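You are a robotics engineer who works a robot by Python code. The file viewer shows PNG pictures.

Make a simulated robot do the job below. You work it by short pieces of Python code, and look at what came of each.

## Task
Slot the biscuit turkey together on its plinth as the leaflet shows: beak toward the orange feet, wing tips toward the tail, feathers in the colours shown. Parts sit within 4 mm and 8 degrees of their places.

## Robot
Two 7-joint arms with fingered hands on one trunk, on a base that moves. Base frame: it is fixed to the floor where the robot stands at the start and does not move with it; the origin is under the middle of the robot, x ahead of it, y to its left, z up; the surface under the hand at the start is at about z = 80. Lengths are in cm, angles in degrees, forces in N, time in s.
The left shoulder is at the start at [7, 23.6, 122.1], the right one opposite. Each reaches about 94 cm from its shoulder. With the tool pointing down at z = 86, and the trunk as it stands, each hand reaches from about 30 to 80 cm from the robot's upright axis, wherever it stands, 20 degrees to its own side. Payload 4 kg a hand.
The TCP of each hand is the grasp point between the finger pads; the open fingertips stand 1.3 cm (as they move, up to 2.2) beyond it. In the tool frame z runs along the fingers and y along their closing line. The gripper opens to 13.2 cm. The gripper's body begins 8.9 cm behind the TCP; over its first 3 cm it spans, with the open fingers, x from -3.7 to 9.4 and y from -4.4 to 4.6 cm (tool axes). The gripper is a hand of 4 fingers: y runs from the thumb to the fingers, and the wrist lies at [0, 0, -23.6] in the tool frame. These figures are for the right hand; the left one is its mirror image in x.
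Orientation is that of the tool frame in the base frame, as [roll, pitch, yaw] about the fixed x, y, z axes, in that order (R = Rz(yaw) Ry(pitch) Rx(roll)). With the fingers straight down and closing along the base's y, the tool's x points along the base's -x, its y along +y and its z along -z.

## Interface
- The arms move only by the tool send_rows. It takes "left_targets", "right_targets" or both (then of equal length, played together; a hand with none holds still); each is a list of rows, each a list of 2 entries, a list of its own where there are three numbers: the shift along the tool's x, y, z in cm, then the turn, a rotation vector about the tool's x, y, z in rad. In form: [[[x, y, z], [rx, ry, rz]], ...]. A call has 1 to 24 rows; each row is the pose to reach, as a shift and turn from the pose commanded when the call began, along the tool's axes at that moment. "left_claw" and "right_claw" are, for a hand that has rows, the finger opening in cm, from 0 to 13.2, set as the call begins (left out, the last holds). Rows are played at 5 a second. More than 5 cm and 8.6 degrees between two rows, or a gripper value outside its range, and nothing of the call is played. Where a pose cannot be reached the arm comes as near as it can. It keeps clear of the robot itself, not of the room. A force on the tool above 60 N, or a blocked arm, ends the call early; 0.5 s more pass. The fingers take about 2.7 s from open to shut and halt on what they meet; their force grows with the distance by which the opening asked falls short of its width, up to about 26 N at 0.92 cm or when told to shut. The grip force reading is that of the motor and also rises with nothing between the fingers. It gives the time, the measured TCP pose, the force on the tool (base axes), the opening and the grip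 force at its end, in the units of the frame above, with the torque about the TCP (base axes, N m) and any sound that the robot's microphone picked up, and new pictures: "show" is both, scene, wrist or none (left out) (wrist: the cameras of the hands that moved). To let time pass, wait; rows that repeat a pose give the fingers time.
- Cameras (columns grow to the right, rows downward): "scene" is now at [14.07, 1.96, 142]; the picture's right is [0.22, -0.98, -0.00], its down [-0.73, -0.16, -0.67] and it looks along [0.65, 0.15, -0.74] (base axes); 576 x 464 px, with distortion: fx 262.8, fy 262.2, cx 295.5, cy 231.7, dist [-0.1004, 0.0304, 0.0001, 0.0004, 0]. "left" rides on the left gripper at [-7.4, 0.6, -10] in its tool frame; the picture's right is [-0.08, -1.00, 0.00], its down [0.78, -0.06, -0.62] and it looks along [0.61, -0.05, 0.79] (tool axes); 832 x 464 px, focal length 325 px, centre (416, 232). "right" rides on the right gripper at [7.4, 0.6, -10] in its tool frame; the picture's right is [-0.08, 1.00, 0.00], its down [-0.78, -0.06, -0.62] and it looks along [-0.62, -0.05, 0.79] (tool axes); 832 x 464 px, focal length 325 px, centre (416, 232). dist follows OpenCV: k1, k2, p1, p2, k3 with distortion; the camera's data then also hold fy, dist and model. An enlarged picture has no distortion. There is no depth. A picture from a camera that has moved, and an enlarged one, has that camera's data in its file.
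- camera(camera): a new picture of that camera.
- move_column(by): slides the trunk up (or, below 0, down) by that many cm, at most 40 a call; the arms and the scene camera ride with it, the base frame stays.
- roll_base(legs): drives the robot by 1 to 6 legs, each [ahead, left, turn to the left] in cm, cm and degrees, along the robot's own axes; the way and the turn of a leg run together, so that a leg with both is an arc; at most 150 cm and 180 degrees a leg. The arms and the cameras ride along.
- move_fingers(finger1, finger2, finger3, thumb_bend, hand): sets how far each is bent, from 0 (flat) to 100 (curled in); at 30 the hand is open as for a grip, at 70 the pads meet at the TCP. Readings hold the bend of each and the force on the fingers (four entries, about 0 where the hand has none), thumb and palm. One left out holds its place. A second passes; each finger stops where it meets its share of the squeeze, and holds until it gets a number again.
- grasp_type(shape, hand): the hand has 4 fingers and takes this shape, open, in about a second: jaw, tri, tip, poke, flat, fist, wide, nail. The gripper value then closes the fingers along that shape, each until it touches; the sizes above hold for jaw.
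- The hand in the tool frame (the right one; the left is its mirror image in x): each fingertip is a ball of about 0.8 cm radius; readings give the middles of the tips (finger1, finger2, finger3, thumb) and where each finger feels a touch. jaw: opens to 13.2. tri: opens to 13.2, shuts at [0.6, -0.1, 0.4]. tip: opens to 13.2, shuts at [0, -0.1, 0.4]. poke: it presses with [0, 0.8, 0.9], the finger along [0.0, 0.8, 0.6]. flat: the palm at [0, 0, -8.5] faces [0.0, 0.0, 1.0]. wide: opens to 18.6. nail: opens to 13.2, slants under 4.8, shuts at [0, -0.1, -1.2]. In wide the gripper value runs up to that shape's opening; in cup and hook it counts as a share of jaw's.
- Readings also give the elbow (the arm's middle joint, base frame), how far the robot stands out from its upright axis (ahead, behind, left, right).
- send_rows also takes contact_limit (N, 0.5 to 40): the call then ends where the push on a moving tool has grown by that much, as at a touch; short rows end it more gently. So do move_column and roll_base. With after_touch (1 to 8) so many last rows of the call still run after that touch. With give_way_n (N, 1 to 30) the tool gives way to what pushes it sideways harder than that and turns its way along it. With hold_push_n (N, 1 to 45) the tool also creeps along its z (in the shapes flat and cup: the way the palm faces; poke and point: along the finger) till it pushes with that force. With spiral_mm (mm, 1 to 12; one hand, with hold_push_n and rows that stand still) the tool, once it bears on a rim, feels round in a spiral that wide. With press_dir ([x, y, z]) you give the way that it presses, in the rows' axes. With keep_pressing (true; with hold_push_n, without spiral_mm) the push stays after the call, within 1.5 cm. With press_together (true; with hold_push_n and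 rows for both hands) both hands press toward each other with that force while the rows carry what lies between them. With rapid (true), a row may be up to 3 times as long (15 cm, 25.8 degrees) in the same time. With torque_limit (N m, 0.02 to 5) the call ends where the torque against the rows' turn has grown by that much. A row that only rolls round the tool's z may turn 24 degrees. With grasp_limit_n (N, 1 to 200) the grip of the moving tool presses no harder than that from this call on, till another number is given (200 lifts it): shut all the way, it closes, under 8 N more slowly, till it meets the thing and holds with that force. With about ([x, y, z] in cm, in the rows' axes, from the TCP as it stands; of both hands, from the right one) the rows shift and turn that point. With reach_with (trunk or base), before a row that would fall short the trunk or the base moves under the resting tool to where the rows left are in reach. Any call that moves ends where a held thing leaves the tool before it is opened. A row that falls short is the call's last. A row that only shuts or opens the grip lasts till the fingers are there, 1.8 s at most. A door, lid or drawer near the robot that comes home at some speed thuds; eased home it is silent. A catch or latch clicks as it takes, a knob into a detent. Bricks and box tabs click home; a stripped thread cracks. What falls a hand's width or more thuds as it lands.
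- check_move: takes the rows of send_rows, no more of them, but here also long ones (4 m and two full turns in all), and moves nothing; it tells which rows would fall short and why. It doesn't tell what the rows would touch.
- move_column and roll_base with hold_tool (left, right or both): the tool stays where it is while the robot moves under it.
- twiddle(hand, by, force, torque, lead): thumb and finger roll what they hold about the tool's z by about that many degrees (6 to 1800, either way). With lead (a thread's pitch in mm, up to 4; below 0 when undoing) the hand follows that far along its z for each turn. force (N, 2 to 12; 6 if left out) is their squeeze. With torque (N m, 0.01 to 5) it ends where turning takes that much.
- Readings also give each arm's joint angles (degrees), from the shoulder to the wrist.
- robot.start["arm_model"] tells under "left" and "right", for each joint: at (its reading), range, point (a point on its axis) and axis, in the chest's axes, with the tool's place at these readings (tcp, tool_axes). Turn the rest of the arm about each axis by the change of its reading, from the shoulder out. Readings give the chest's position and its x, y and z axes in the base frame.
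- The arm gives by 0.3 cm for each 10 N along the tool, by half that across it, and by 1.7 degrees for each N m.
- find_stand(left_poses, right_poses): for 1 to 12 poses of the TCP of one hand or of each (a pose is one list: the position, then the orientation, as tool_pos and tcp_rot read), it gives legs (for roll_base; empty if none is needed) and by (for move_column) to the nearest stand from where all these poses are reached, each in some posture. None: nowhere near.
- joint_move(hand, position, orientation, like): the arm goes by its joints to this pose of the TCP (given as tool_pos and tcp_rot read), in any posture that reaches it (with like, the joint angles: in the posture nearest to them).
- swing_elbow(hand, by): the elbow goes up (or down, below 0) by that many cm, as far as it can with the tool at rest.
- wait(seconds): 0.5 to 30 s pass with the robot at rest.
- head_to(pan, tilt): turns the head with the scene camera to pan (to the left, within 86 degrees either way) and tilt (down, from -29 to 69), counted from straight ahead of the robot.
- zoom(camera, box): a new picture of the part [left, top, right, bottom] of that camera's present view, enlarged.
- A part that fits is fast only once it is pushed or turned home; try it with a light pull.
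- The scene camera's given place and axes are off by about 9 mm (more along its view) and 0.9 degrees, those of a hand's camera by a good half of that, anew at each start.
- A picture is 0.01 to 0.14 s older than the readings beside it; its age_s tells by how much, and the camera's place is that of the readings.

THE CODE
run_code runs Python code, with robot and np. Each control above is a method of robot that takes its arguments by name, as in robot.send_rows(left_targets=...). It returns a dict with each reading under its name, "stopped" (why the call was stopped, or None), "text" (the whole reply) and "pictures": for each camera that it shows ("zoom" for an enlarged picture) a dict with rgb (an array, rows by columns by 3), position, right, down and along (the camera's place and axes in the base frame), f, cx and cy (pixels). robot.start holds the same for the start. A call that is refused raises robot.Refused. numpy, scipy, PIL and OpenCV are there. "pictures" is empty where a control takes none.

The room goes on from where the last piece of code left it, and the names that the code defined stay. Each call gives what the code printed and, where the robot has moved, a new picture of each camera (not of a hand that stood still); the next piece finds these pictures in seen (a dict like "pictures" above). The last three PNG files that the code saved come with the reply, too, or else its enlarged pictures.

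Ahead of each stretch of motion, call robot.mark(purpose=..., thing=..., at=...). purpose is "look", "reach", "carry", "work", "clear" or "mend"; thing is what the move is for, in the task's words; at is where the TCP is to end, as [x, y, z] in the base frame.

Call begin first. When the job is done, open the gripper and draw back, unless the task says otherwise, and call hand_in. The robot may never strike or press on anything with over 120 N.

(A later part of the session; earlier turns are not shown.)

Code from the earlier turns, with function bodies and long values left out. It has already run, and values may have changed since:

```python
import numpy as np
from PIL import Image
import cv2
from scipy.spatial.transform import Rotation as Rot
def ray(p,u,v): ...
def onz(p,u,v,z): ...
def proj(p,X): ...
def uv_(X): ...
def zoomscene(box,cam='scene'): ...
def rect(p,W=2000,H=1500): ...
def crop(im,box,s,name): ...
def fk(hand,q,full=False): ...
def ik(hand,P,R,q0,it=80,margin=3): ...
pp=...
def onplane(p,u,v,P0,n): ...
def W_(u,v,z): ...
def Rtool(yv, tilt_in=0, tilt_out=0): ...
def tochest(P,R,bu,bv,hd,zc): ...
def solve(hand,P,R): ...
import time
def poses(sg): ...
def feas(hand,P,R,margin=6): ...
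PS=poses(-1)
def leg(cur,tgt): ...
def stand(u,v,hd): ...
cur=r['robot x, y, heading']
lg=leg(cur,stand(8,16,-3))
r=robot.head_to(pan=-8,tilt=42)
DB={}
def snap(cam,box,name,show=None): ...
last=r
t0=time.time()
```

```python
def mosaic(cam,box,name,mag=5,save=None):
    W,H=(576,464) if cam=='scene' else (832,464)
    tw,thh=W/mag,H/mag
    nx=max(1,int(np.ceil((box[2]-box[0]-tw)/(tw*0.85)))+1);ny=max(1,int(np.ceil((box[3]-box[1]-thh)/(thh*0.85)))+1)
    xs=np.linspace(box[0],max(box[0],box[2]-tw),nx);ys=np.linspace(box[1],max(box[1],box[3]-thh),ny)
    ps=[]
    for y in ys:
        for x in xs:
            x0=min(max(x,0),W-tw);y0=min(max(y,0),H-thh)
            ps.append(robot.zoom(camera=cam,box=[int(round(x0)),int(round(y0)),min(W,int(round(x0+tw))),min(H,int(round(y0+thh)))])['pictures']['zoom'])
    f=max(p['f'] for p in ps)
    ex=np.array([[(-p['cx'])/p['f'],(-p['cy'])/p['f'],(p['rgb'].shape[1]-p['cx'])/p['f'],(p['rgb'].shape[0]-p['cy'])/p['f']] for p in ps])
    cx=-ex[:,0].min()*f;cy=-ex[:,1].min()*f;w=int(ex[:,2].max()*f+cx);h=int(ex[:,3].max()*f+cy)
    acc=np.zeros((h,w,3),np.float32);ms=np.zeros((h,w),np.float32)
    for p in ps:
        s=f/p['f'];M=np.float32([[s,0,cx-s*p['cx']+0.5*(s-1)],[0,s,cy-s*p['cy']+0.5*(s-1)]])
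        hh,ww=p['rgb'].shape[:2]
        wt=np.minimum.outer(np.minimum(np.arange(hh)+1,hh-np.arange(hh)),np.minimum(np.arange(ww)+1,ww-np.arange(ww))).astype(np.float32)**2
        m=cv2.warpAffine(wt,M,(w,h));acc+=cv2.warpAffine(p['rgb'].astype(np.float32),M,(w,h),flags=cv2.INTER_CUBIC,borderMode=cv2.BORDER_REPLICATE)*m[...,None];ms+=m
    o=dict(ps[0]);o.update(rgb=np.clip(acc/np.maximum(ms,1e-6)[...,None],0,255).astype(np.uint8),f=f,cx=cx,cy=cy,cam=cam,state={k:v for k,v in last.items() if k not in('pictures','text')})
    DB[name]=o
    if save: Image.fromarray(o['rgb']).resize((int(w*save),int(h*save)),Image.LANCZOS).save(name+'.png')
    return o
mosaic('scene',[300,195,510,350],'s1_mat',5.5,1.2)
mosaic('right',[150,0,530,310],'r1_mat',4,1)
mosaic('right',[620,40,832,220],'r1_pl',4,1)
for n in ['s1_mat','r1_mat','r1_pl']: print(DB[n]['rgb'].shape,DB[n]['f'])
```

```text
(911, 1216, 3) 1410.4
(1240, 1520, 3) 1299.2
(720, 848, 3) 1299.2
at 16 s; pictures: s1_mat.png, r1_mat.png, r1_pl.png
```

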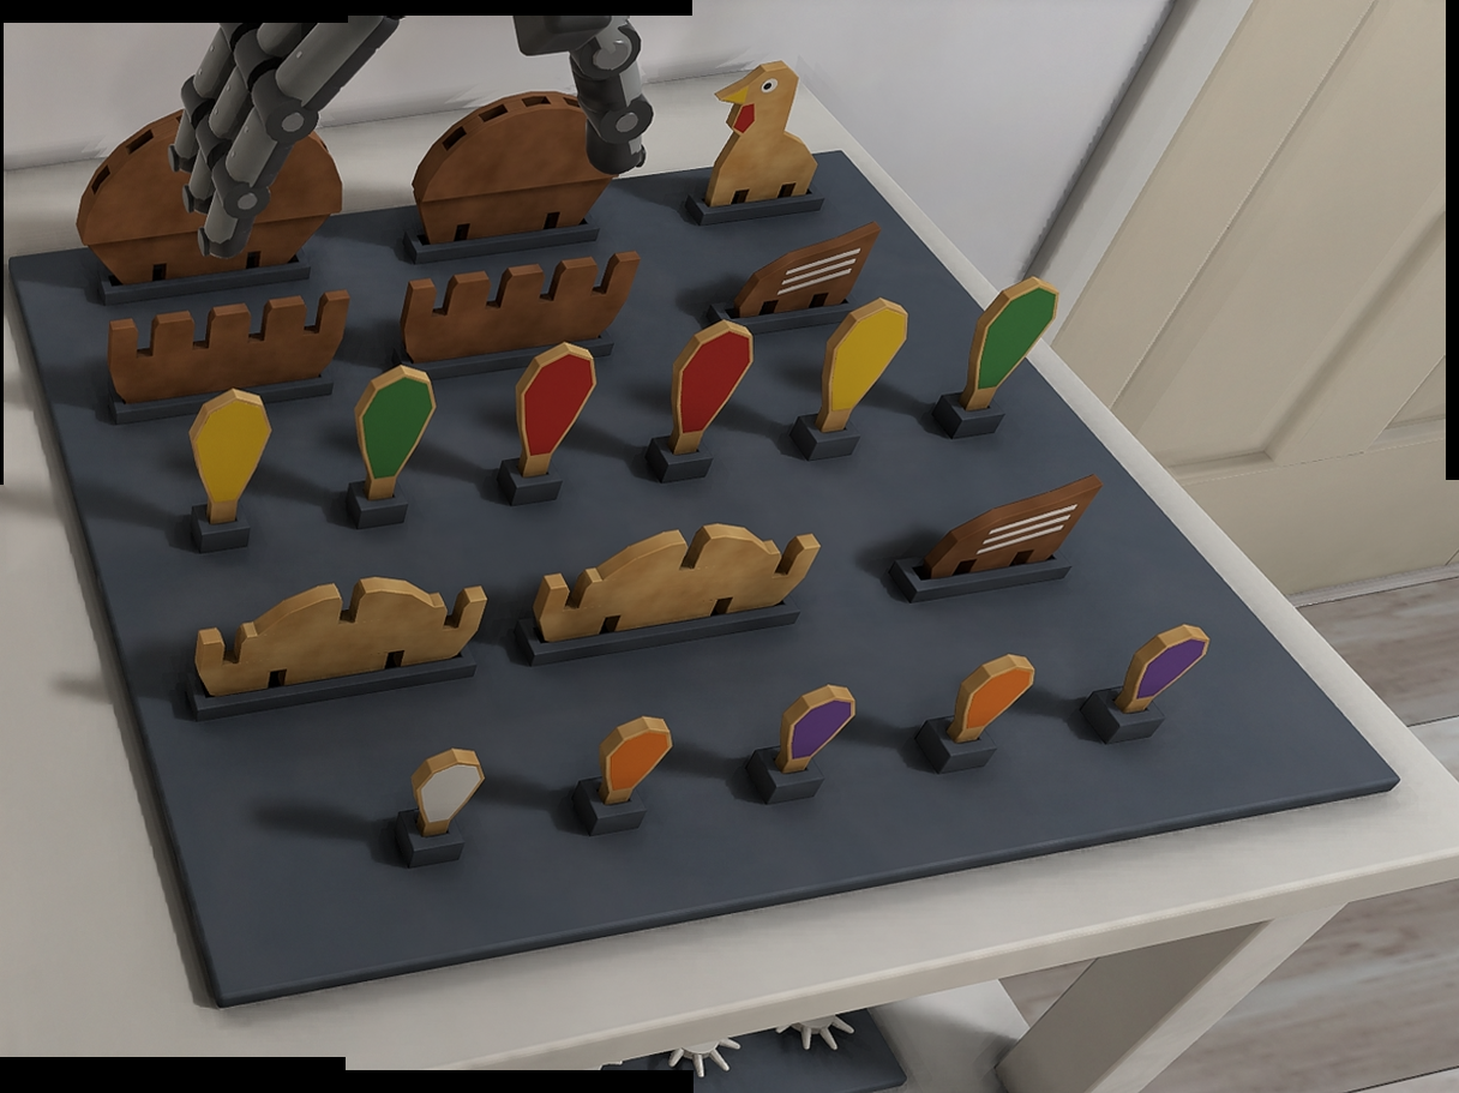

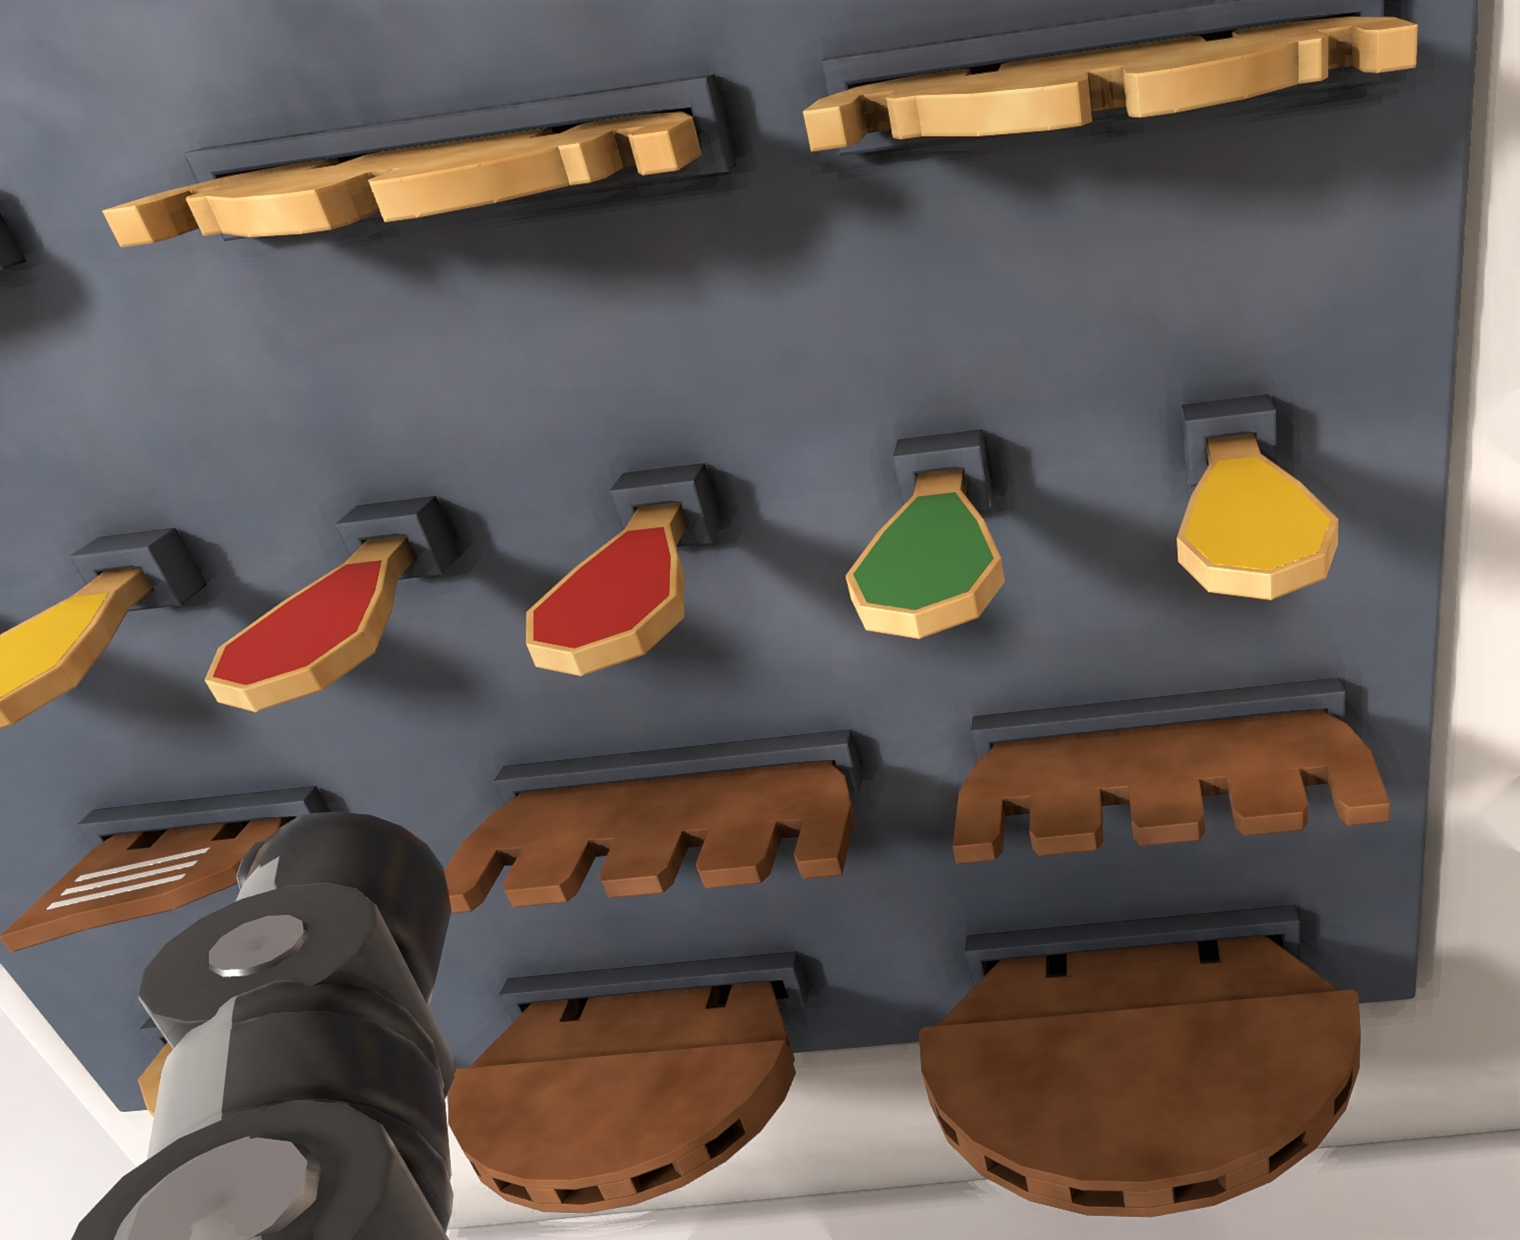

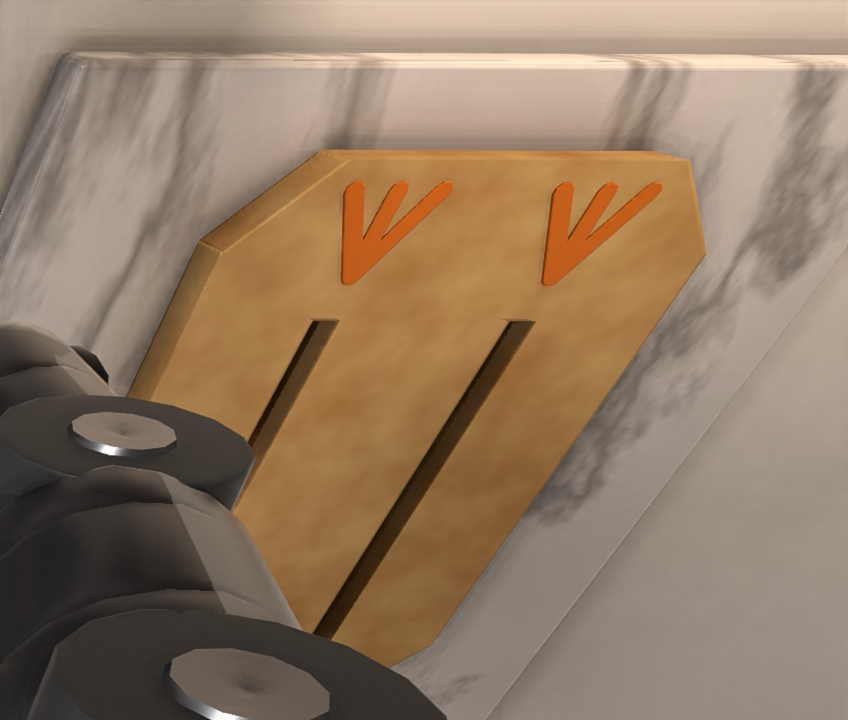

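```python
def tri(obs):
    Am=np.zeros((3,3));b=np.zeros(3)
    for p,u,v in obs:
        d=ray(p,u,v);M=np.eye(3)-np.outer(d,d);Am+=M;b+=M@np.array(p['position'])
    X=np.linalg.solve(Am,b)
    res=[np.linalg.norm(np.cross(X-np.array(p['position']),ray(p,u,v))) for p,u,v in obs]
    return X,np.array(res)
S=DB['s1_mat'];Rm=DB['r1_mat']
for n,a,b in [('Y1',(238,399),(1268,571)),('G1',(404,376),(916,614)),('R1',(568,352),(577,650)),('R2',(731,329),(250,688)),('s1L',(110,329),(1389,805)),('s1R',(350,298),(955,848)),('s2L',(410,287),(841,860)),('matBL',(10,259),(1416,997))]:
    X,e=tri([(S,a[0]/1.2,a[1]/1.2),(Rm,*b)]);print(n,uv_(X),e)
for n,a,b,c_ in [('lFL',(414,581),(535,321),(214,259)),('lFR',(442,580),(504,319),(225,259.5)),('rFL',(618,572),(339,320),(295,260)),('rFR',(647,571),(309,319),(307,260.5))]:
    X,e=tri([(DB['s1_pl'],a[0]/2,a[1]/2),(DB['r1_pl'],*b)]);print(n,uv_(X),e, uv_(onz(pp,*c_,X[2])))
```

```text
Y1 [65.51 -5.53 93.03] [0.33 0.33]
G1 [ 64.88 -12.11  93.84] [0.15 0.15]
R1 [ 64.16 -18.35  94.73] [0.15 0.15]
R2 [ 64.41 -25.53  94.05] [0.51 0.51]
s1L [73.5  -2.55 89.67] [0.49 0.49]
s1R [ 71.58 -12.79  91.73] [0.26 0.26]
s2L [ 70.87 -15.14  92.65] [0.23 0.23]
matBL [85.01 -0.55 84.03] [0.52 0.52]
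lFL [71.22 23.53 84.13] [0.43 0.43] [70.99 22.99 84.13]
lFR [71.14 22.86 84.05] [0.47 0.47] [70.94 22.36 84.05]
rFL [70.47 18.69 84.18] [0.43 0.43] [70.27 18.14 84.18]
rFR [70.37 17.99 84.14] [0.44 0.44] [70.18 17.43 84.14]
at 16 s; pictures: none, as the robot has not moved
```

```python
print(uv_(onz(seen['left'],400,143,80)),uv_(onz(seen['left'],750,148,80)))
cur=r['robot x, y, heading']
lg=leg(cur,stand(12,-20,-22));print(lg)
robot.mark(purpose='reach',thing='side plate',at=[61,5,121])
r=robot.roll_base(legs=[lg]);print(r['stopped'],r['robot x, y, heading'],stand(12,-20,-22))
r=robot.move_column(by=8)
r=robot.head_to(pan=35,tilt=45);last=r
print(r['text'])
```

```text
[41.84 38.27 80.  ] [41.77 -8.45 80.  ]
[12.89981156749488, -35.03751166628322, -17.8]
None [18.25, -15.69, -1.7] [np.float64(17.987835077781558), np.float64(-14.847147511038315), -2.5]
t: 21.7
left_tool_pos: [61.94, 5.48, 119.0]
left_tcp_rot: [180.0, -0.3, 178.4]
left_contact_force: [0.4, 0.2, 0.5]
left_ft_torque: [-0.03, 0.03, 0.02]
left_gripper_width: 13.16
left_grip_force: 0.1
left_shape: jaw
left_bend: [30.0, 30.0, 30.0, 30.0]
left_finger forces: [0.0, 0.0, 0.0, 0.0, 0.0, 0.0]
left_fingertips: [[-2.3, 7.41, 0.47], [0.01, 7.4, 0.48], [2.26, 7.5, 0.5], [-0.04, -7.61, 0.34]]
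left_joint angles: [140.0, 44.3, -114.1, 120.9, -83.7, 35.9, -108.8]
left_elbow: [44.65, 29.29, 149.56]
right_tool_pos: [74.45, -39.52, 114.0]
right_tcp_rot: [-179.9, -0.2, 178.3]
right_contact_force: [0.9, -0.6, -0.1]
right_ft_torque: [0.02, 0.03, -0.02]
right_gripper_width: 13.17
right_grip_force: 0.0
right_shape: jaw
right_bend: [30.0, 30.0, 30.0, 30.0]
right_finger forces: [0.1, 0.0, 0.1, 0.1, 0.1, 0.0]
right_fingertips: [[2.34, 7.38, 0.54], [0.01, 7.42, 0.46], [-2.3, 7.36, 0.46], [0.02, -7.46, 0.43]]
right_joint angles: [123.6, 32.4, -115.6, 90.2, -83.8, 27.7, 53.0]
right_elbow: [50.36, -56.39, 146.04]
trunk travel left (down, up): [-78.0, 16.0]
robot x, y, heading: [18.26, -15.72, -1.7]
stands out: [62.4, 28.8, 53.5, 48.0]
chest position: [18.61, -15.63, 129.95]
chest axes: [[0.9996, -0.0294, -0.0035], [0.0294, 0.9996, -0.0002], [0.0035, 0.0001, 1.0]]
head pan, tilt: [34.9, 45.0]
at 22 s; pictures: scene, right, left
```

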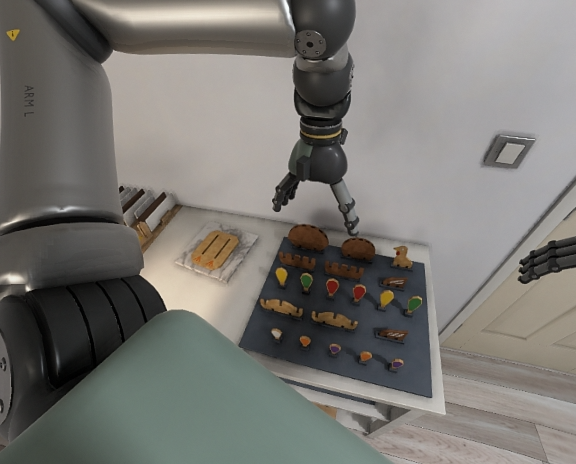

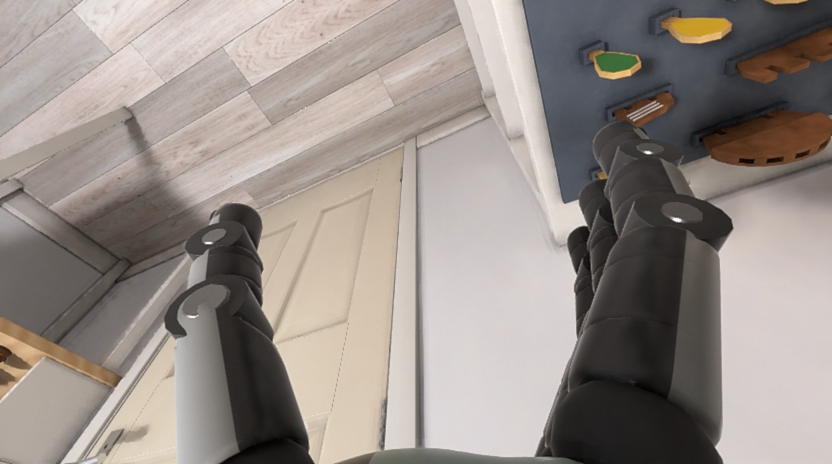

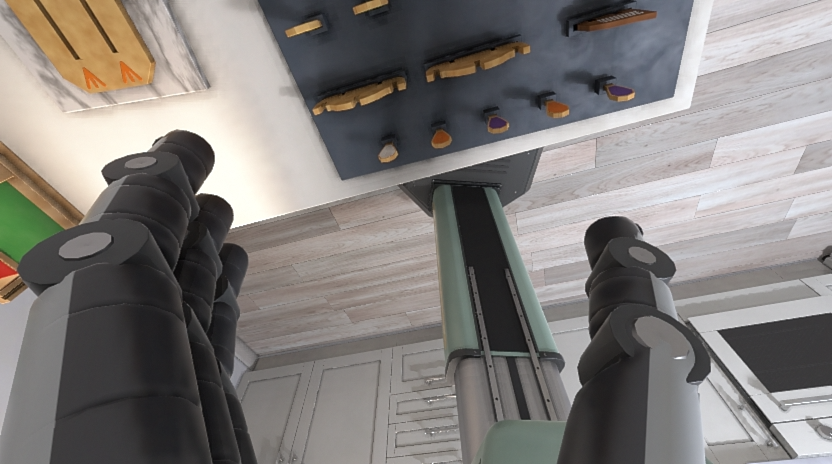

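```python
mosaic('scene',[250,218,435,385],'s2_mat',5.8,1.3)
mosaic('scene',[168,212,264,289],'s2_pl',6,2)
mosaic('left',[0,0,720,190],'l2',4,0.7)
mosaic('right',[540,0,832,210],'r2',3)
for n in ['s2_mat','s2_pl','l2','r2']: print(DB[n]['rgb'].shape,DB[n]['f'])
```

```text
(1005, 1130, 3) 1495.3
(461, 576, 3) 1520.0
(760, 2880, 3) 1299.2
(628, 875, 3) 972.3
at 22 s; pictures: s2_mat.png, s2_pl.png
```

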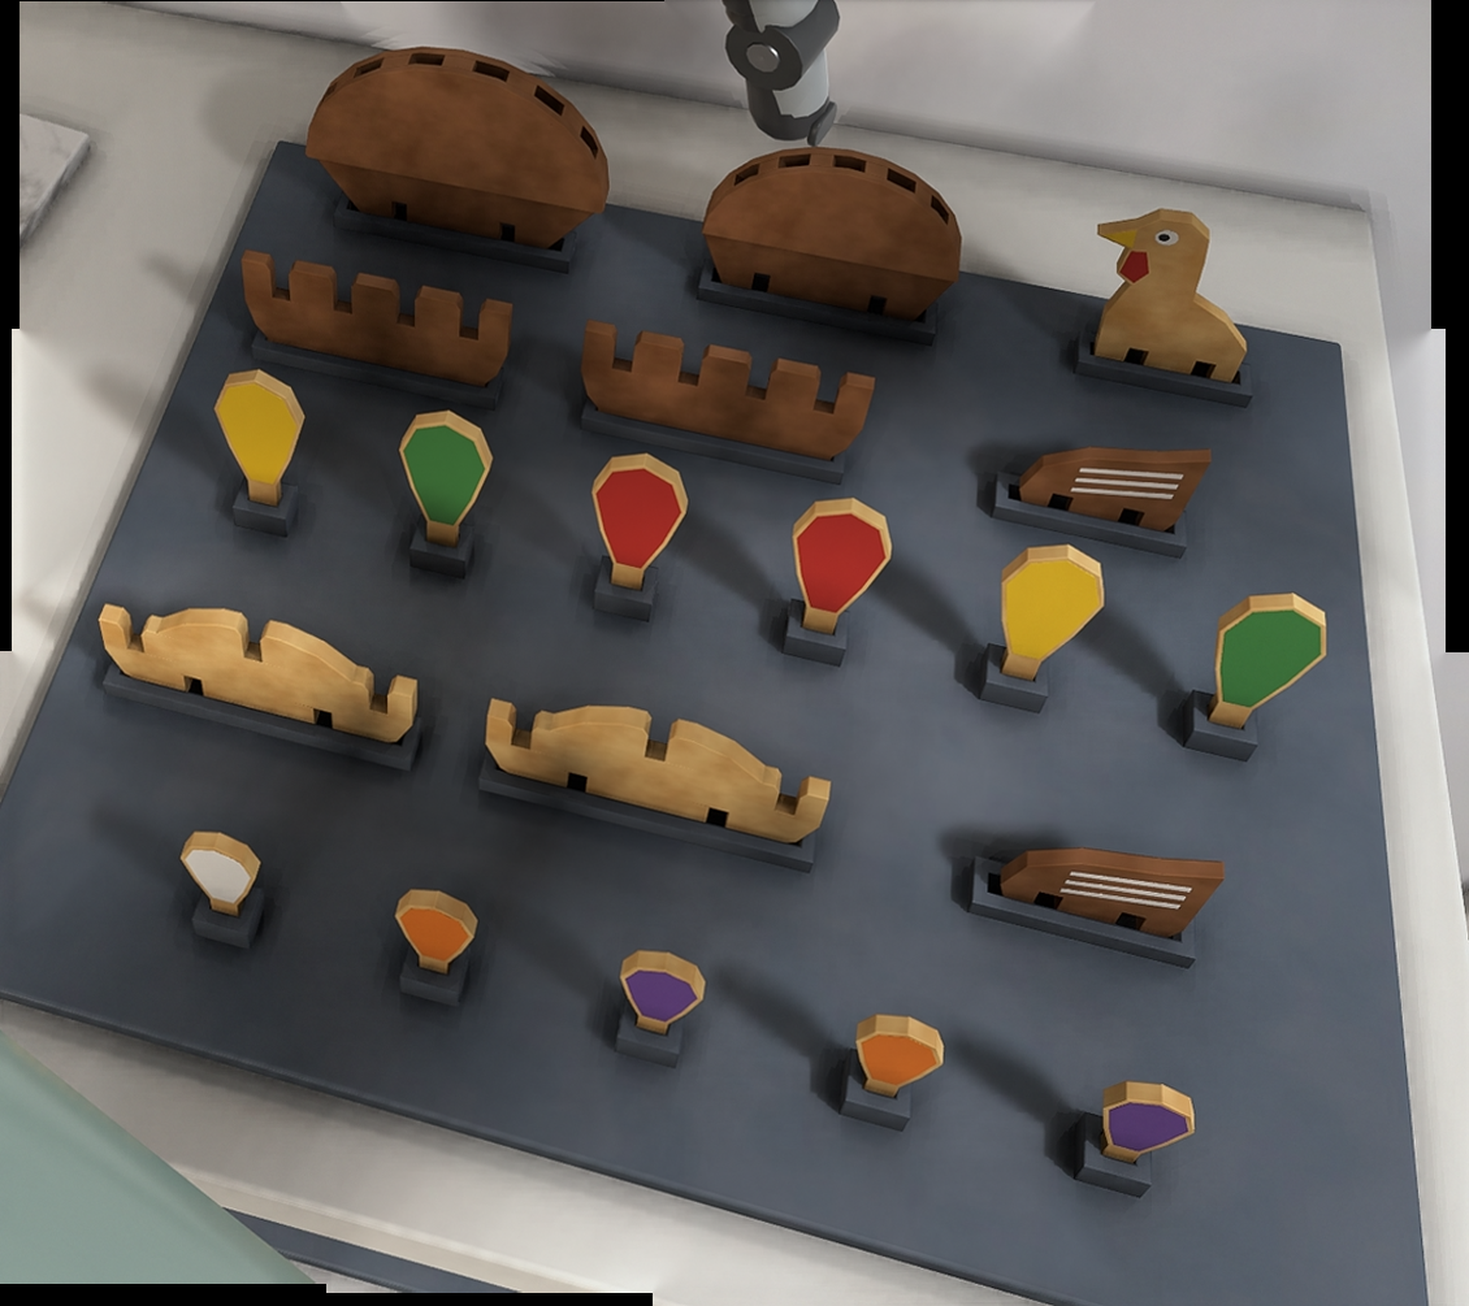

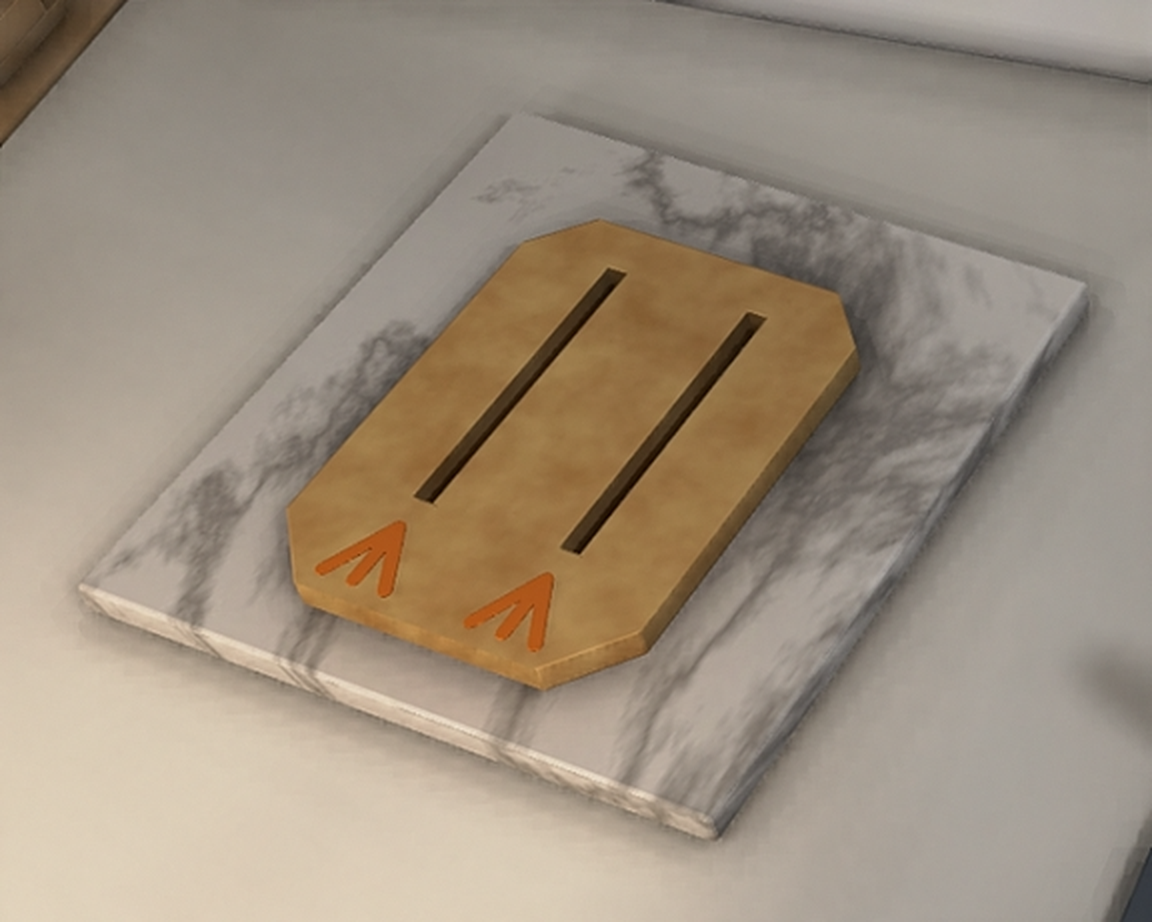

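```python
im=DB['l2']['rgb']
Image.fromarray(im[:520,:1000]).save('l2a.png');Image.fromarray(im[:,1000:2880]).save('l2b.png');Image.fromarray(DB['r2']['rgb']).save('r2.png')
```

```text
at 22 s; pictures: l2a.png, l2b.png, r2.png
```

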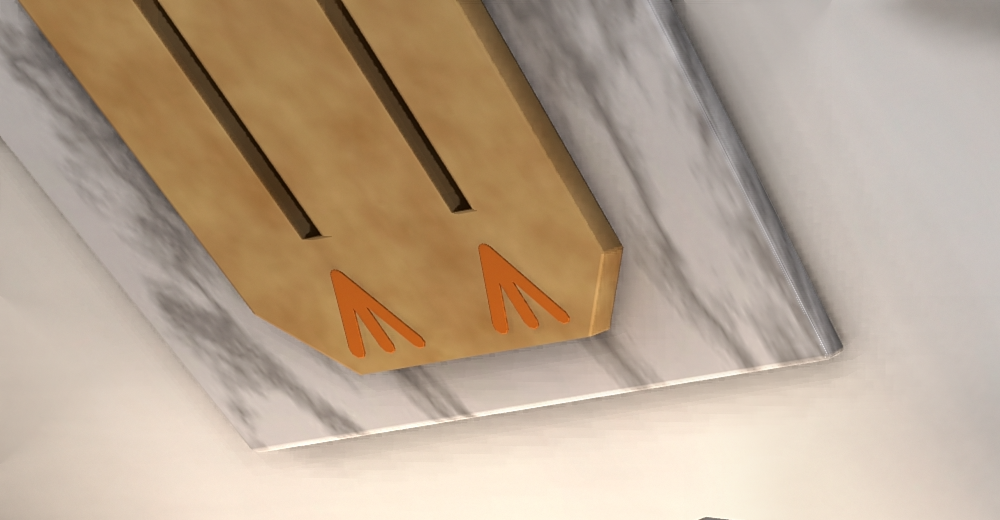

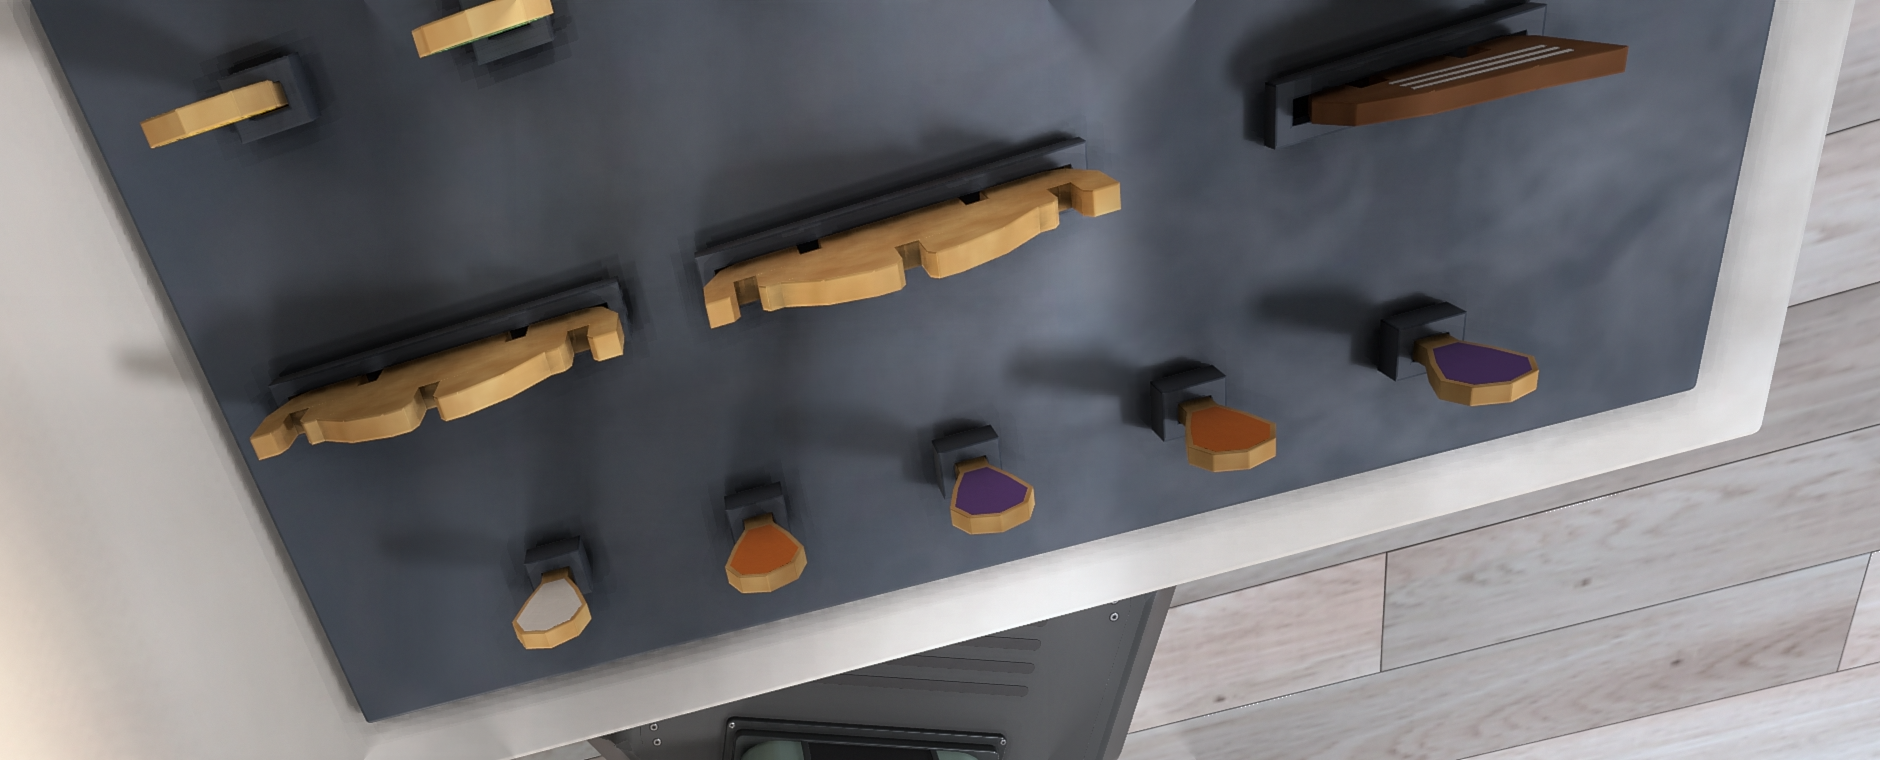

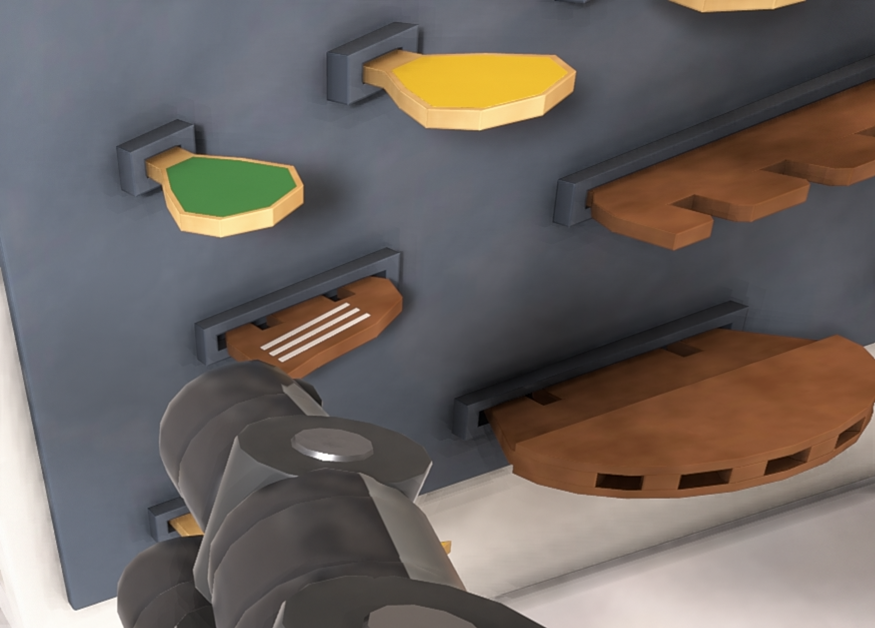

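```python
from scipy.optimize import least_squares
SC={'s1_mat':1.2,'s2_mat':1.3,'s1_pl':2,'s2_pl':2}
OBS=[]
def add(n,**kw):
    for k,(u,v) in kw.items():
        s=SC.get(k,1)
        if k=='l2b': k='l2';u+=1000
        OBS.append((n,k,(u+.5)/s-.5,(v+.5)/s-.5))
add('G1',s1_mat=(404,376),r1_mat=(916,614),s2_mat=(446,420))
add('Y1',s1_mat=(238,399),r1_mat=(1268,571),s2_mat=(259,379))
add('R1',s1_mat=(568,352),r1_mat=(577,650),s2_mat=(645,464))
add('R2',s1_mat=(731,329),r1_mat=(250,688),s2_mat=(854,510))
add('Y2',s1_mat=(885,307),s2_mat=(1069,556),r2=(476,111))
add('G2',s1_mat=(1039,285),s2_mat=(1294,604),r2=(218,219))
add('s1L',s1_mat=(110,329),r1_mat=(1389,805),s2_mat=(242,261))
add('s1R',s1_mat=(350,298),r1_mat=(955,848),s2_mat=(513,310))
add('s2L',s1_mat=(410,287),r1_mat=(841,860),s2_mat=(586,331))
add('s2R',s1_mat=(641,260),s2_mat=(875,385),r2=(673,235))
add('mBL',s1_mat=(10,259),r1_mat=(1416,997),s2_mat=(279,142))
add('mBR',s1_mat=(843,151),s2_mat=(1340,344),r2=(78,609),r1_mat=(122,1110))
add('mFL',s1_mat=(220,1000),l2b=(368,721))
add('mFR',s1_mat=(1399,780),l2b=(1696,388))
add('r1L',s1_mat=(197,641),s2_mat=(99,614),r1_mat=(1417,25),l2b=(260,460))
add('r1R',s1_mat=(488,595),s2_mat=(417,688),r1_mat=(803,110),l2b=(623,355))
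add('r2L',s1_mat=(544,583),s2_mat=(488,710),r1_mat=(693,118),l2b=(711,328))
add('r2R',s1_mat=(821,542),s2_mat=(831,790),r1_mat=(103,210),l2b=(1121,209))
add('w2',s1_mat=(1103,483),s2_mat=(1224,874),l2b=(1627,71))
add('lFL',s1_pl=(414,581),r1_pl=(535,321),s2_pl=(414,496),l2=(302,239))
add('lFR',s1_pl=(442,580),r1_pl=(504,319),s2_pl=(434,503),l2=(331,236))
add('rFL',s1_pl=(618,572),r1_pl=(339,320),s2_pl=(561,547),l2=(451,212))
add('rFR',s1_pl=(647,571),r1_pl=(309,319),s2_pl=(581,553),l2=(477,209))
add('lBL',s1_pl=(463,294),s2_pl=(609,268));add('lBR',s1_pl=(488,292),s2_pl=(628,273))
add('rBL',s1_pl=(650,284),s2_pl=(748,312));add('rBR',s1_pl=(675,283),s2_pl=(768,317))
CAL={'scene':np.zeros(6),'left':np.zeros(6),'right':np.zeros(6)}
def camR(p):
    R=np.stack([p['right'],p['down'],p['along']],1).astype(float);u,_,vt=np.linalg.svd(R);return u@vt
def corr(p,c=None,extra=None):
    c=CAL[p['cam']] if c is None else c
    R=camR(p);o=np.array(p['position'])+R@c[:3];R=R@Rot.from_rotvec(np.radians(c[3:])).as_matrix()
    if extra is None: extra=p.get('extra')
    if extra is not None:
        o=o+extra[:3];R=Rot.from_rotvec(np.radians(extra[3:])).as_matrix()@R
    q=dict(p);q.update(position=o,right=R[:,0],down=R[:,1],along=R[:,2]);return q
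def BA(verbose=True,psig=(0.03,0.03)):
    names=sorted({o[0] for o in OBS});views=sorted({o[1] for o in OBS})
    grp={v:(DB[v]['cam'],tuple(np.round(DB[v]['position'],2))) for v in views};gs=sorted(set(grp.values()))
    X0=np.array([tri([(corr(DB[o[1]]),o[2],o[3]) for o in OBS if o[0]==n])[0] for n in names])
    cams=['scene','left','right'];ng=len(gs)
    byv={v:(np.array([names.index(o[0]) for o in OBS if o[1]==v]),np.array([o[2:] for o in OBS if o[1]==v])) for v in views}
    def res(x):
        c=x[:18].reshape(3,6);ex=x[18:18+6*ng].reshape(ng,6);X=x[18+6*ng:].reshape(-1,3);out=[]
        for v in views:
            p=corr(DB[v],c[cams.index(DB[v]['cam'])],ex[gs.index(grp[v])]);i,uv=byv[v]
            out.append((proj(p,X[i])-uv).ravel()/1.0)
        pri=(c/np.array([[.6,.6,.9,.6,.6,.6],[.35,.35,.5,.35,.35,.35],[.35,.35,.5,.35,.35,.35]])).ravel()
        return np.r_[np.concatenate(out),pri,(ex/np.array([psig[0]]*3+[psig[1]]*3)).ravel()]
    x0=np.r_[np.concatenate([CAL[c] for c in cams]),np.zeros(6*ng),X0.ravel()]
    s=least_squares(res,x0,loss='soft_l1',f_scale=1.5)
    for i,c in enumerate(cams): CAL[c]=s.x[6*i:6*i+6]
    ex=s.x[18:18+6*ng].reshape(ng,6)
    for v in views: DB[v]['extra']=ex[gs.index(grp[v])]
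    X=s.x[18+6*ng:].reshape(-1,3);PT=dict(zip(names,X))
    cov=np.linalg.inv(s.jac.T@s.jac);sd=np.sqrt(np.diag(cov))
    if verbose:
        for i,c in enumerate(cams): print(c,CAL[c],sd[6*i:6*i+6])
        for g,e in zip(gs,ex): print(g[0],np.array(g[1]),np.round(e,3))
        for n in names:
            e=[np.linalg.norm(proj(corr(DB[o[1]]),PT[n])[0]-o[2:]) for o in OBS if o[0]==n]
            k=18+6*ng+3*names.index(n)
            print(n,uv_(PT[n]),sd[k:k+3],np.round(e,1))
    return PT
PT=BA()
```

```text
scene [-1.04  1.55 -4.06 -0.14 -0.01  0.58] [0.29 0.38 0.42 0.18 0.19 0.09]
left [ 0.29  0.22  0.62  0.05 -0.12  1.07] [0.21 0.31 0.36 0.29 0.12 0.23]
right [ 0.43 -0.23 -1.22  0.2  -0.82  0.3 ] [0.19 0.28 0.37 0.2  0.23 0.08]
left [ 69.36   5.84 128.94] [-0. -0. -0. -0. -0. -0.]
right [ 54.78  10.82 116.08] [-0.01 -0.01  0.    0.   -0.    0.  ]
right [ 67.06 -38.68 123.99] [ 0.01  0.01 -0.   -0.    0.   -0.01]
scene [ 15.71  21.11 142.95] [-0.    0.01 -0.01  0.01  0.02  0.03]
scene [ 31.29 -10.76 150.42] [ 0.   -0.01  0.01 -0.   -0.02 -0.03]
G1 [ 65.82 -12.93  89.71] [0.18 0.2  0.44] [1.  0.8 2.3]
G2 [ 64.64 -44.19  89.83] [0.23 0.23 0.43] [1.8 3.6 1.7]
R1 [ 65.43 -20.67  89.89] [0.18 0.21 0.43] [0.5 0.7 1.4]
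R2 [ 65.17 -28.54  89.9 ] [0.18 0.23 0.43] [1.1 0.9 2. ]
Y1 [65.99 -5.15 89.78] [0.17 0.18 0.44] [1.  0.7 1. ]
Y2 [ 65.07 -36.53  89.5 ] [0.22 0.23 0.42] [2.8 4.6 1.8]
lBL [81.98 24.84 81.32] [0.25 0.2  0.51] [0.1 0.1]
lBR [81.91 24.14 81.31] [0.25 0.2  0.51] [0.1 0.1]
lFL [71.86 26.52 81.23] [0.2  0.17 0.48] [1.  0.6 0.8 1.3]
lFR [71.67 25.7  81.18] [0.2  0.18 0.48] [1.6 0.3 1.5 1.9]
mBL [87.42  0.12 80.22] [0.24 0.2  0.49] [0.3 0.4 0.4]
mBR [ 84.63 -49.79  81.56] [0.27 0.25 0.46] [ 2.5 11.7  2.7  1.4]
mFL [44.63  1.82 80.12] [0.22 0.18 0.46] [1.5 1.4]
mFR [ 42.68 -49.    80.78] [0.23 0.31 0.45] [1.  0.7]
r1L [56.98 -1.1  85.33] [0.18 0.17 0.43] [5.4 0.2 0.5 0.8]
r1R [ 56.47 -13.57  85.61] [0.18 0.2  0.42] [0.7 3.5 0.6 0.4]
r2L [ 56.36 -16.15  85.24] [0.18 0.21 0.44] [ 6.8  6.1 10.6  8. ]
r2R [ 55.89 -28.8   85.81] [0.18 0.24 0.42] [0.9 2.4 0.5 1.5]
rBL [81.13 19.59 81.39] [0.24 0.19 0.5 ] [0.2 0.2]
rBR [81.09 18.89 81.33] [0.24 0.19 0.5 ] [0. 0.]
rFL [71.   21.27 81.24] [0.2  0.17 0.47] [0.7 0.3 0.9 1.1]
rFR [70.84 20.47 81.23] [0.19 0.16 0.47] [0.6 0.5 1.1 0.7]
s1L [74.7  -1.94 86.36] [0.19 0.18 0.46] [0.9 0.6 3.5]
s1R [ 74.19 -14.07  86.56] [0.19 0.2  0.45] [1.3 0.5 0.9]
s2L [ 74.03 -17.3   86.66] [0.19 0.21 0.45] [1.4 0.6 4. ]
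s2R [ 73.13 -29.12  87.5 ] [0.23 0.23 0.43] [5.9 4.2 2.4]
w2 [ 55.39 -41.84  86.92] [0.19 0.27 0.43] [0.2 0.5 0.2]
at 22 s; pictures: none, as the robot has not moved
```

```python
def stand_of(p): return tuple(np.round(np.array(p['state']['robot x, y, heading'])/3))
def corr(p,c=None,extra=None,base=None):
    c=CAL[p['cam']] if c is None else c
    R=camR(p);o=np.array(p['position'])+R@c[:3];R=R@Rot.from_rotvec(np.radians(c[3:])).as_matrix()
    if extra is None: extra=p.get('extra')
    if extra is not None:
        o=o+extra[:3];R=Rot.from_rotvec(np.radians(extra[3:])).as_matrix()@R
    if base is None: base=BASE.get(p.get('stand',2))
    if base is not None:
        Rb=Rot.from_euler('z',base[2],degrees=True).as_matrix();c0=np.r_[p['state']['robot x, y, heading'][:2],0]
        o=Rb@(o-c0)+c0+np.r_[base[:2],0];R=Rb@R
    q=dict(p);q.update(position=o,right=R[:,0],down=R[:,1],along=R[:,2]);return q
BASE={}
for k in DB: DB[k]['stand']=1 if k[1]=='1' else 2
def BA(verbose=True,psig=(0.03,0.03)):
    names=sorted({o[0] for o in OBS});views=sorted({o[1] for o in OBS})
    grp={v:(DB[v]['cam'],tuple(np.round(DB[v]['position'],2))) for v in views};gs=sorted(set(grp.values()))
    X0=np.array([tri([(corr(DB[o[1]]),o[2],o[3]) for o in OBS if o[0]==n])[0] for n in names])
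    cams=['scene','left','right'];ng=len(gs)
    byv={v:(np.array([names.index(o[0]) for o in OBS if o[1]==v]),np.array([o[2:] for o in OBS if o[1]==v])) for v in views}
    def res(x):
        b=x[-3:];x=x[:-3]
        c=x[:18].reshape(3,6);ex=x[18:18+6*ng].reshape(ng,6);X=x[18+6*ng:].reshape(-1,3);out=[]
        for v in views:
            p=corr(DB[v],c[cams.index(DB[v]['cam'])],ex[gs.index(grp[v])],b if DB[v]['stand']==1 else np.zeros(3));i,uv=byv[v]
            out.append((proj(p,X[i])-uv).ravel()/1.0)
        pri=(c/np.array([[.6,.6,.9,.6,.6,.6],[.35,.35,.5,.35,.35,.35],[.35,.35,.5,.35,.35,.35]])).ravel()
        return np.r_[np.concatenate(out),pri,(ex/np.array([psig[0]]*3+[psig[1]]*3)).ravel(),b/1.5]
    x0=np.r_[np.concatenate([CAL[c] for c in cams]),np.zeros(6*ng),X0.ravel(),np.zeros(3)]
    s=least_squares(res,x0,loss='soft_l1',f_scale=1.5)
    BASE[1]=s.x[-3:]
    for i,c in enumerate(cams): CAL[c]=s.x[6*i:6*i+6]
    ex=s.x[18:18+6*ng].reshape(ng,6)
    for v in views: DB[v]['extra']=ex[gs.index(grp[v])]
    X=s.x[18+6*ng:-3].reshape(-1,3);PT=dict(zip(names,X))
    cov=np.linalg.inv(s.jac.T@s.jac);sd=np.sqrt(np.diag(cov))
    if verbose:
        print('base',BASE[1],sd[-3:],s.cost)
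        for i,c in enumerate(cams): print(c,CAL[c],sd[6*i:6*i+6])
        for g,e in zip(gs,ex): print(g[0],np.array(g[1]),np.round(e,3))
        for n in names:
            e=[np.linalg.norm(proj(corr(DB[o[1]]),PT[n])[0]-o[2:]) for o in OBS if o[0]==n]
            k=18+6*ng+3*names.index(n)
            print(n,uv_(PT[n]),sd[k:k+3],np.round(e,1))
    return PT
for c_ in CAL: CAL[c_]=np.zeros(6)
PT=BA()
```

```text
base [-0.79  0.31  0.2 ] [0.23 0.29 0.09] 153.46573189525776
scene [-0.81  1.36 -4.62 -0.31 -0.51  0.29] [0.27 0.38 0.43 0.23 0.25 0.18]
left [-0.16 -0.1   0.5   0.13  0.17  0.65] [0.24 0.29 0.37 0.3  0.17 0.27]
right [ 0.27  0.14 -0.44  0.3  -0.58  0.03] [0.25 0.29 0.36 0.23 0.25 0.2 ]
left [ 69.36   5.84 128.94] [-0.  0. -0. -0. -0. -0.]
right [ 54.78  10.82 116.08] [-0.01 -0.    0.01  0.01  0.    0.  ]
right [ 67.06 -38.68 123.99] [ 0.01  0.   -0.   -0.01  0.   -0.01]
scene [ 15.71  21.11 142.95] [ 0.    0.   -0.01  0.01  0.01 -0.  ]
scene [ 31.29 -10.76 150.42] [-0.01 -0.01  0.01 -0.   -0.01  0.  ]
G1 [ 66.27 -12.45  88.71] [0.29 0.27 0.48] [1.  0.8 2.2]
G2 [ 65.34 -44.33  88.89] [0.34 0.26 0.45] [1.9 2.3 1.3]
R1 [ 65.95 -20.37  88.89] [0.3  0.25 0.47] [0.5 0.7 1.3]
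R2 [ 65.76 -28.41  88.9 ] [0.31 0.25 0.46] [1.  0.8 2. ]
Y1 [66.38 -4.5  88.76] [0.29 0.3  0.48] [1.  0.7 1. ]
Y2 [ 65.74 -36.54  88.54] [0.32 0.25 0.45] [2.6 3.7 1.3]
lBL [82.6  26.51 79.87] [0.43 0.6  0.59] [0.1 0.1]
lBR [82.54 25.79 79.87] [0.43 0.59 0.59] [0.1 0.1]
lFL [72.11 28.09 79.89] [0.36 0.56 0.56] [1.  0.6 0.5 1.3]
lFR [71.92 27.24 79.84] [0.36 0.55 0.56] [1.5 0.3 1.4 1.9]
mBL [88.41  1.17 78.74] [0.46 0.45 0.59] [0.6 0.6 0.9]
mBR [ 85.78 -49.83  80.39] [0.48 0.32 0.5 ] [ 1.2 12.5  1.8  1.3]
mFL [44.43  2.41 78.81] [0.26 0.28 0.56] [2.6 2.2]
mFR [ 42.98 -49.53  79.62] [0.26 0.34 0.54] [0.5 0.4]
r1L [57.12 -0.45 84.2 ] [0.25 0.29 0.5 ] [5.  0.7 0.5 0.8]
r1R [ 56.71 -13.22  84.51] [0.24 0.24 0.49] [0.6 3.6 0.6 0.4]
r2L [ 56.63 -15.87  84.16] [0.24 0.24 0.5 ] [ 6.3  5.7 11.7  7.7]
r2R [ 56.27 -28.78  84.73] [0.25 0.23 0.48] [0.8 2.5 0.3 1. ]
rBL [81.75 21.09 79.97] [0.42 0.55 0.58] [0.3 0.3]
rBR [81.71 20.38 79.92] [0.42 0.55 0.58] [0. 0.]
rFL [71.28 22.69 79.91] [0.35 0.51 0.55] [0.8 0.3 0.8 1.1]
rFR [71.12 21.86 79.91] [0.34 0.5  0.55] [0.7 0.4 1.3 0.7]
s1L [75.31 -1.1  85.15] [0.35 0.36 0.52] [1.2 0.7 3.6]
s1R [ 74.86 -13.54  85.43] [0.36 0.3  0.5 ] [0.9 0.2 0.8]
s2L [ 74.71 -16.83  85.56] [0.36 0.29 0.5 ] [1.9 0.7 4.2]
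s2R [ 73.92 -28.89  86.44] [0.37 0.27 0.47] [6.2 5.2 2.5]
w2 [ 55.89 -42.1   85.9 ] [0.28 0.27 0.47] [0.6 0.4 0.2]
at 22 s; pictures: none, as the robot has not moved
```

```python
def patches(items,name,half=20,s=4,cols=9):
    tiles=[]
    for lab,k,u,v in items:
        im=DB[k]['rgb'];M=np.float32([[s,0,half*s-s*u],[0,s,half*s-s*v]])
        t=cv2.warpAffine(im,M,(2*half*s,2*half*s),flags=cv2.INTER_CUBIC)
        t=np.clip(255*(t/255.)**0.75,0,255).astype(np.uint8)
        cv2.drawMarker(t,(half*s,half*s),(0,255,255),cv2.MARKER_CROSS,14,1)
        cv2.putText(t,lab+' '+k,(2,12),cv2.FONT_HERSHEY_SIMPLEX,0.42,(255,255,255),1);tiles.append(t)
    while len(tiles)%cols: tiles.append(np.zeros_like(tiles[0]))
    Image.fromarray(np.vstack([np.hstack(tiles[i:i+cols]) for i in range(0,len(tiles),cols)])).save(name)
patches(OBS[:45],'pa.png');patches(OBS[45:],'pb.png')
for k in DB: print(k,DB[k]['rgb'].shape,DB[k]['f'],round(DB[k]['cx'],1),round(DB[k]['cy'],1),DB[k].get('dist'))
```

```text
s1_pl (461, 576, 3) 1534.6 601.1 40.0 None
s1_a (461, 576, 3) 1541.7 -54.8 219.7 None
r1_a (464, 832, 3) 942.0 520.4 237.8 None
s1_mat (911, 1216, 3) 1410.4 -20.0 220.3 None
r1_mat (1240, 1520, 3) 1299.2 1064.0 928.0 None
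r1_pl (720, 848, 3) 1299.2 -816.0 768.0 None
s2_mat (1005, 1130, 3) 1495.3 279.9 80.2 None
s2_pl (461, 576, 3) 1520.0 758.7 118.1 None
l2 (760, 2880, 3) 1299.2 1664.0 928.0 None
r2 (628, 875, 3) 972.3 -369.8 694.5 None
at 22 s; pictures: pa.png, pb.png
```

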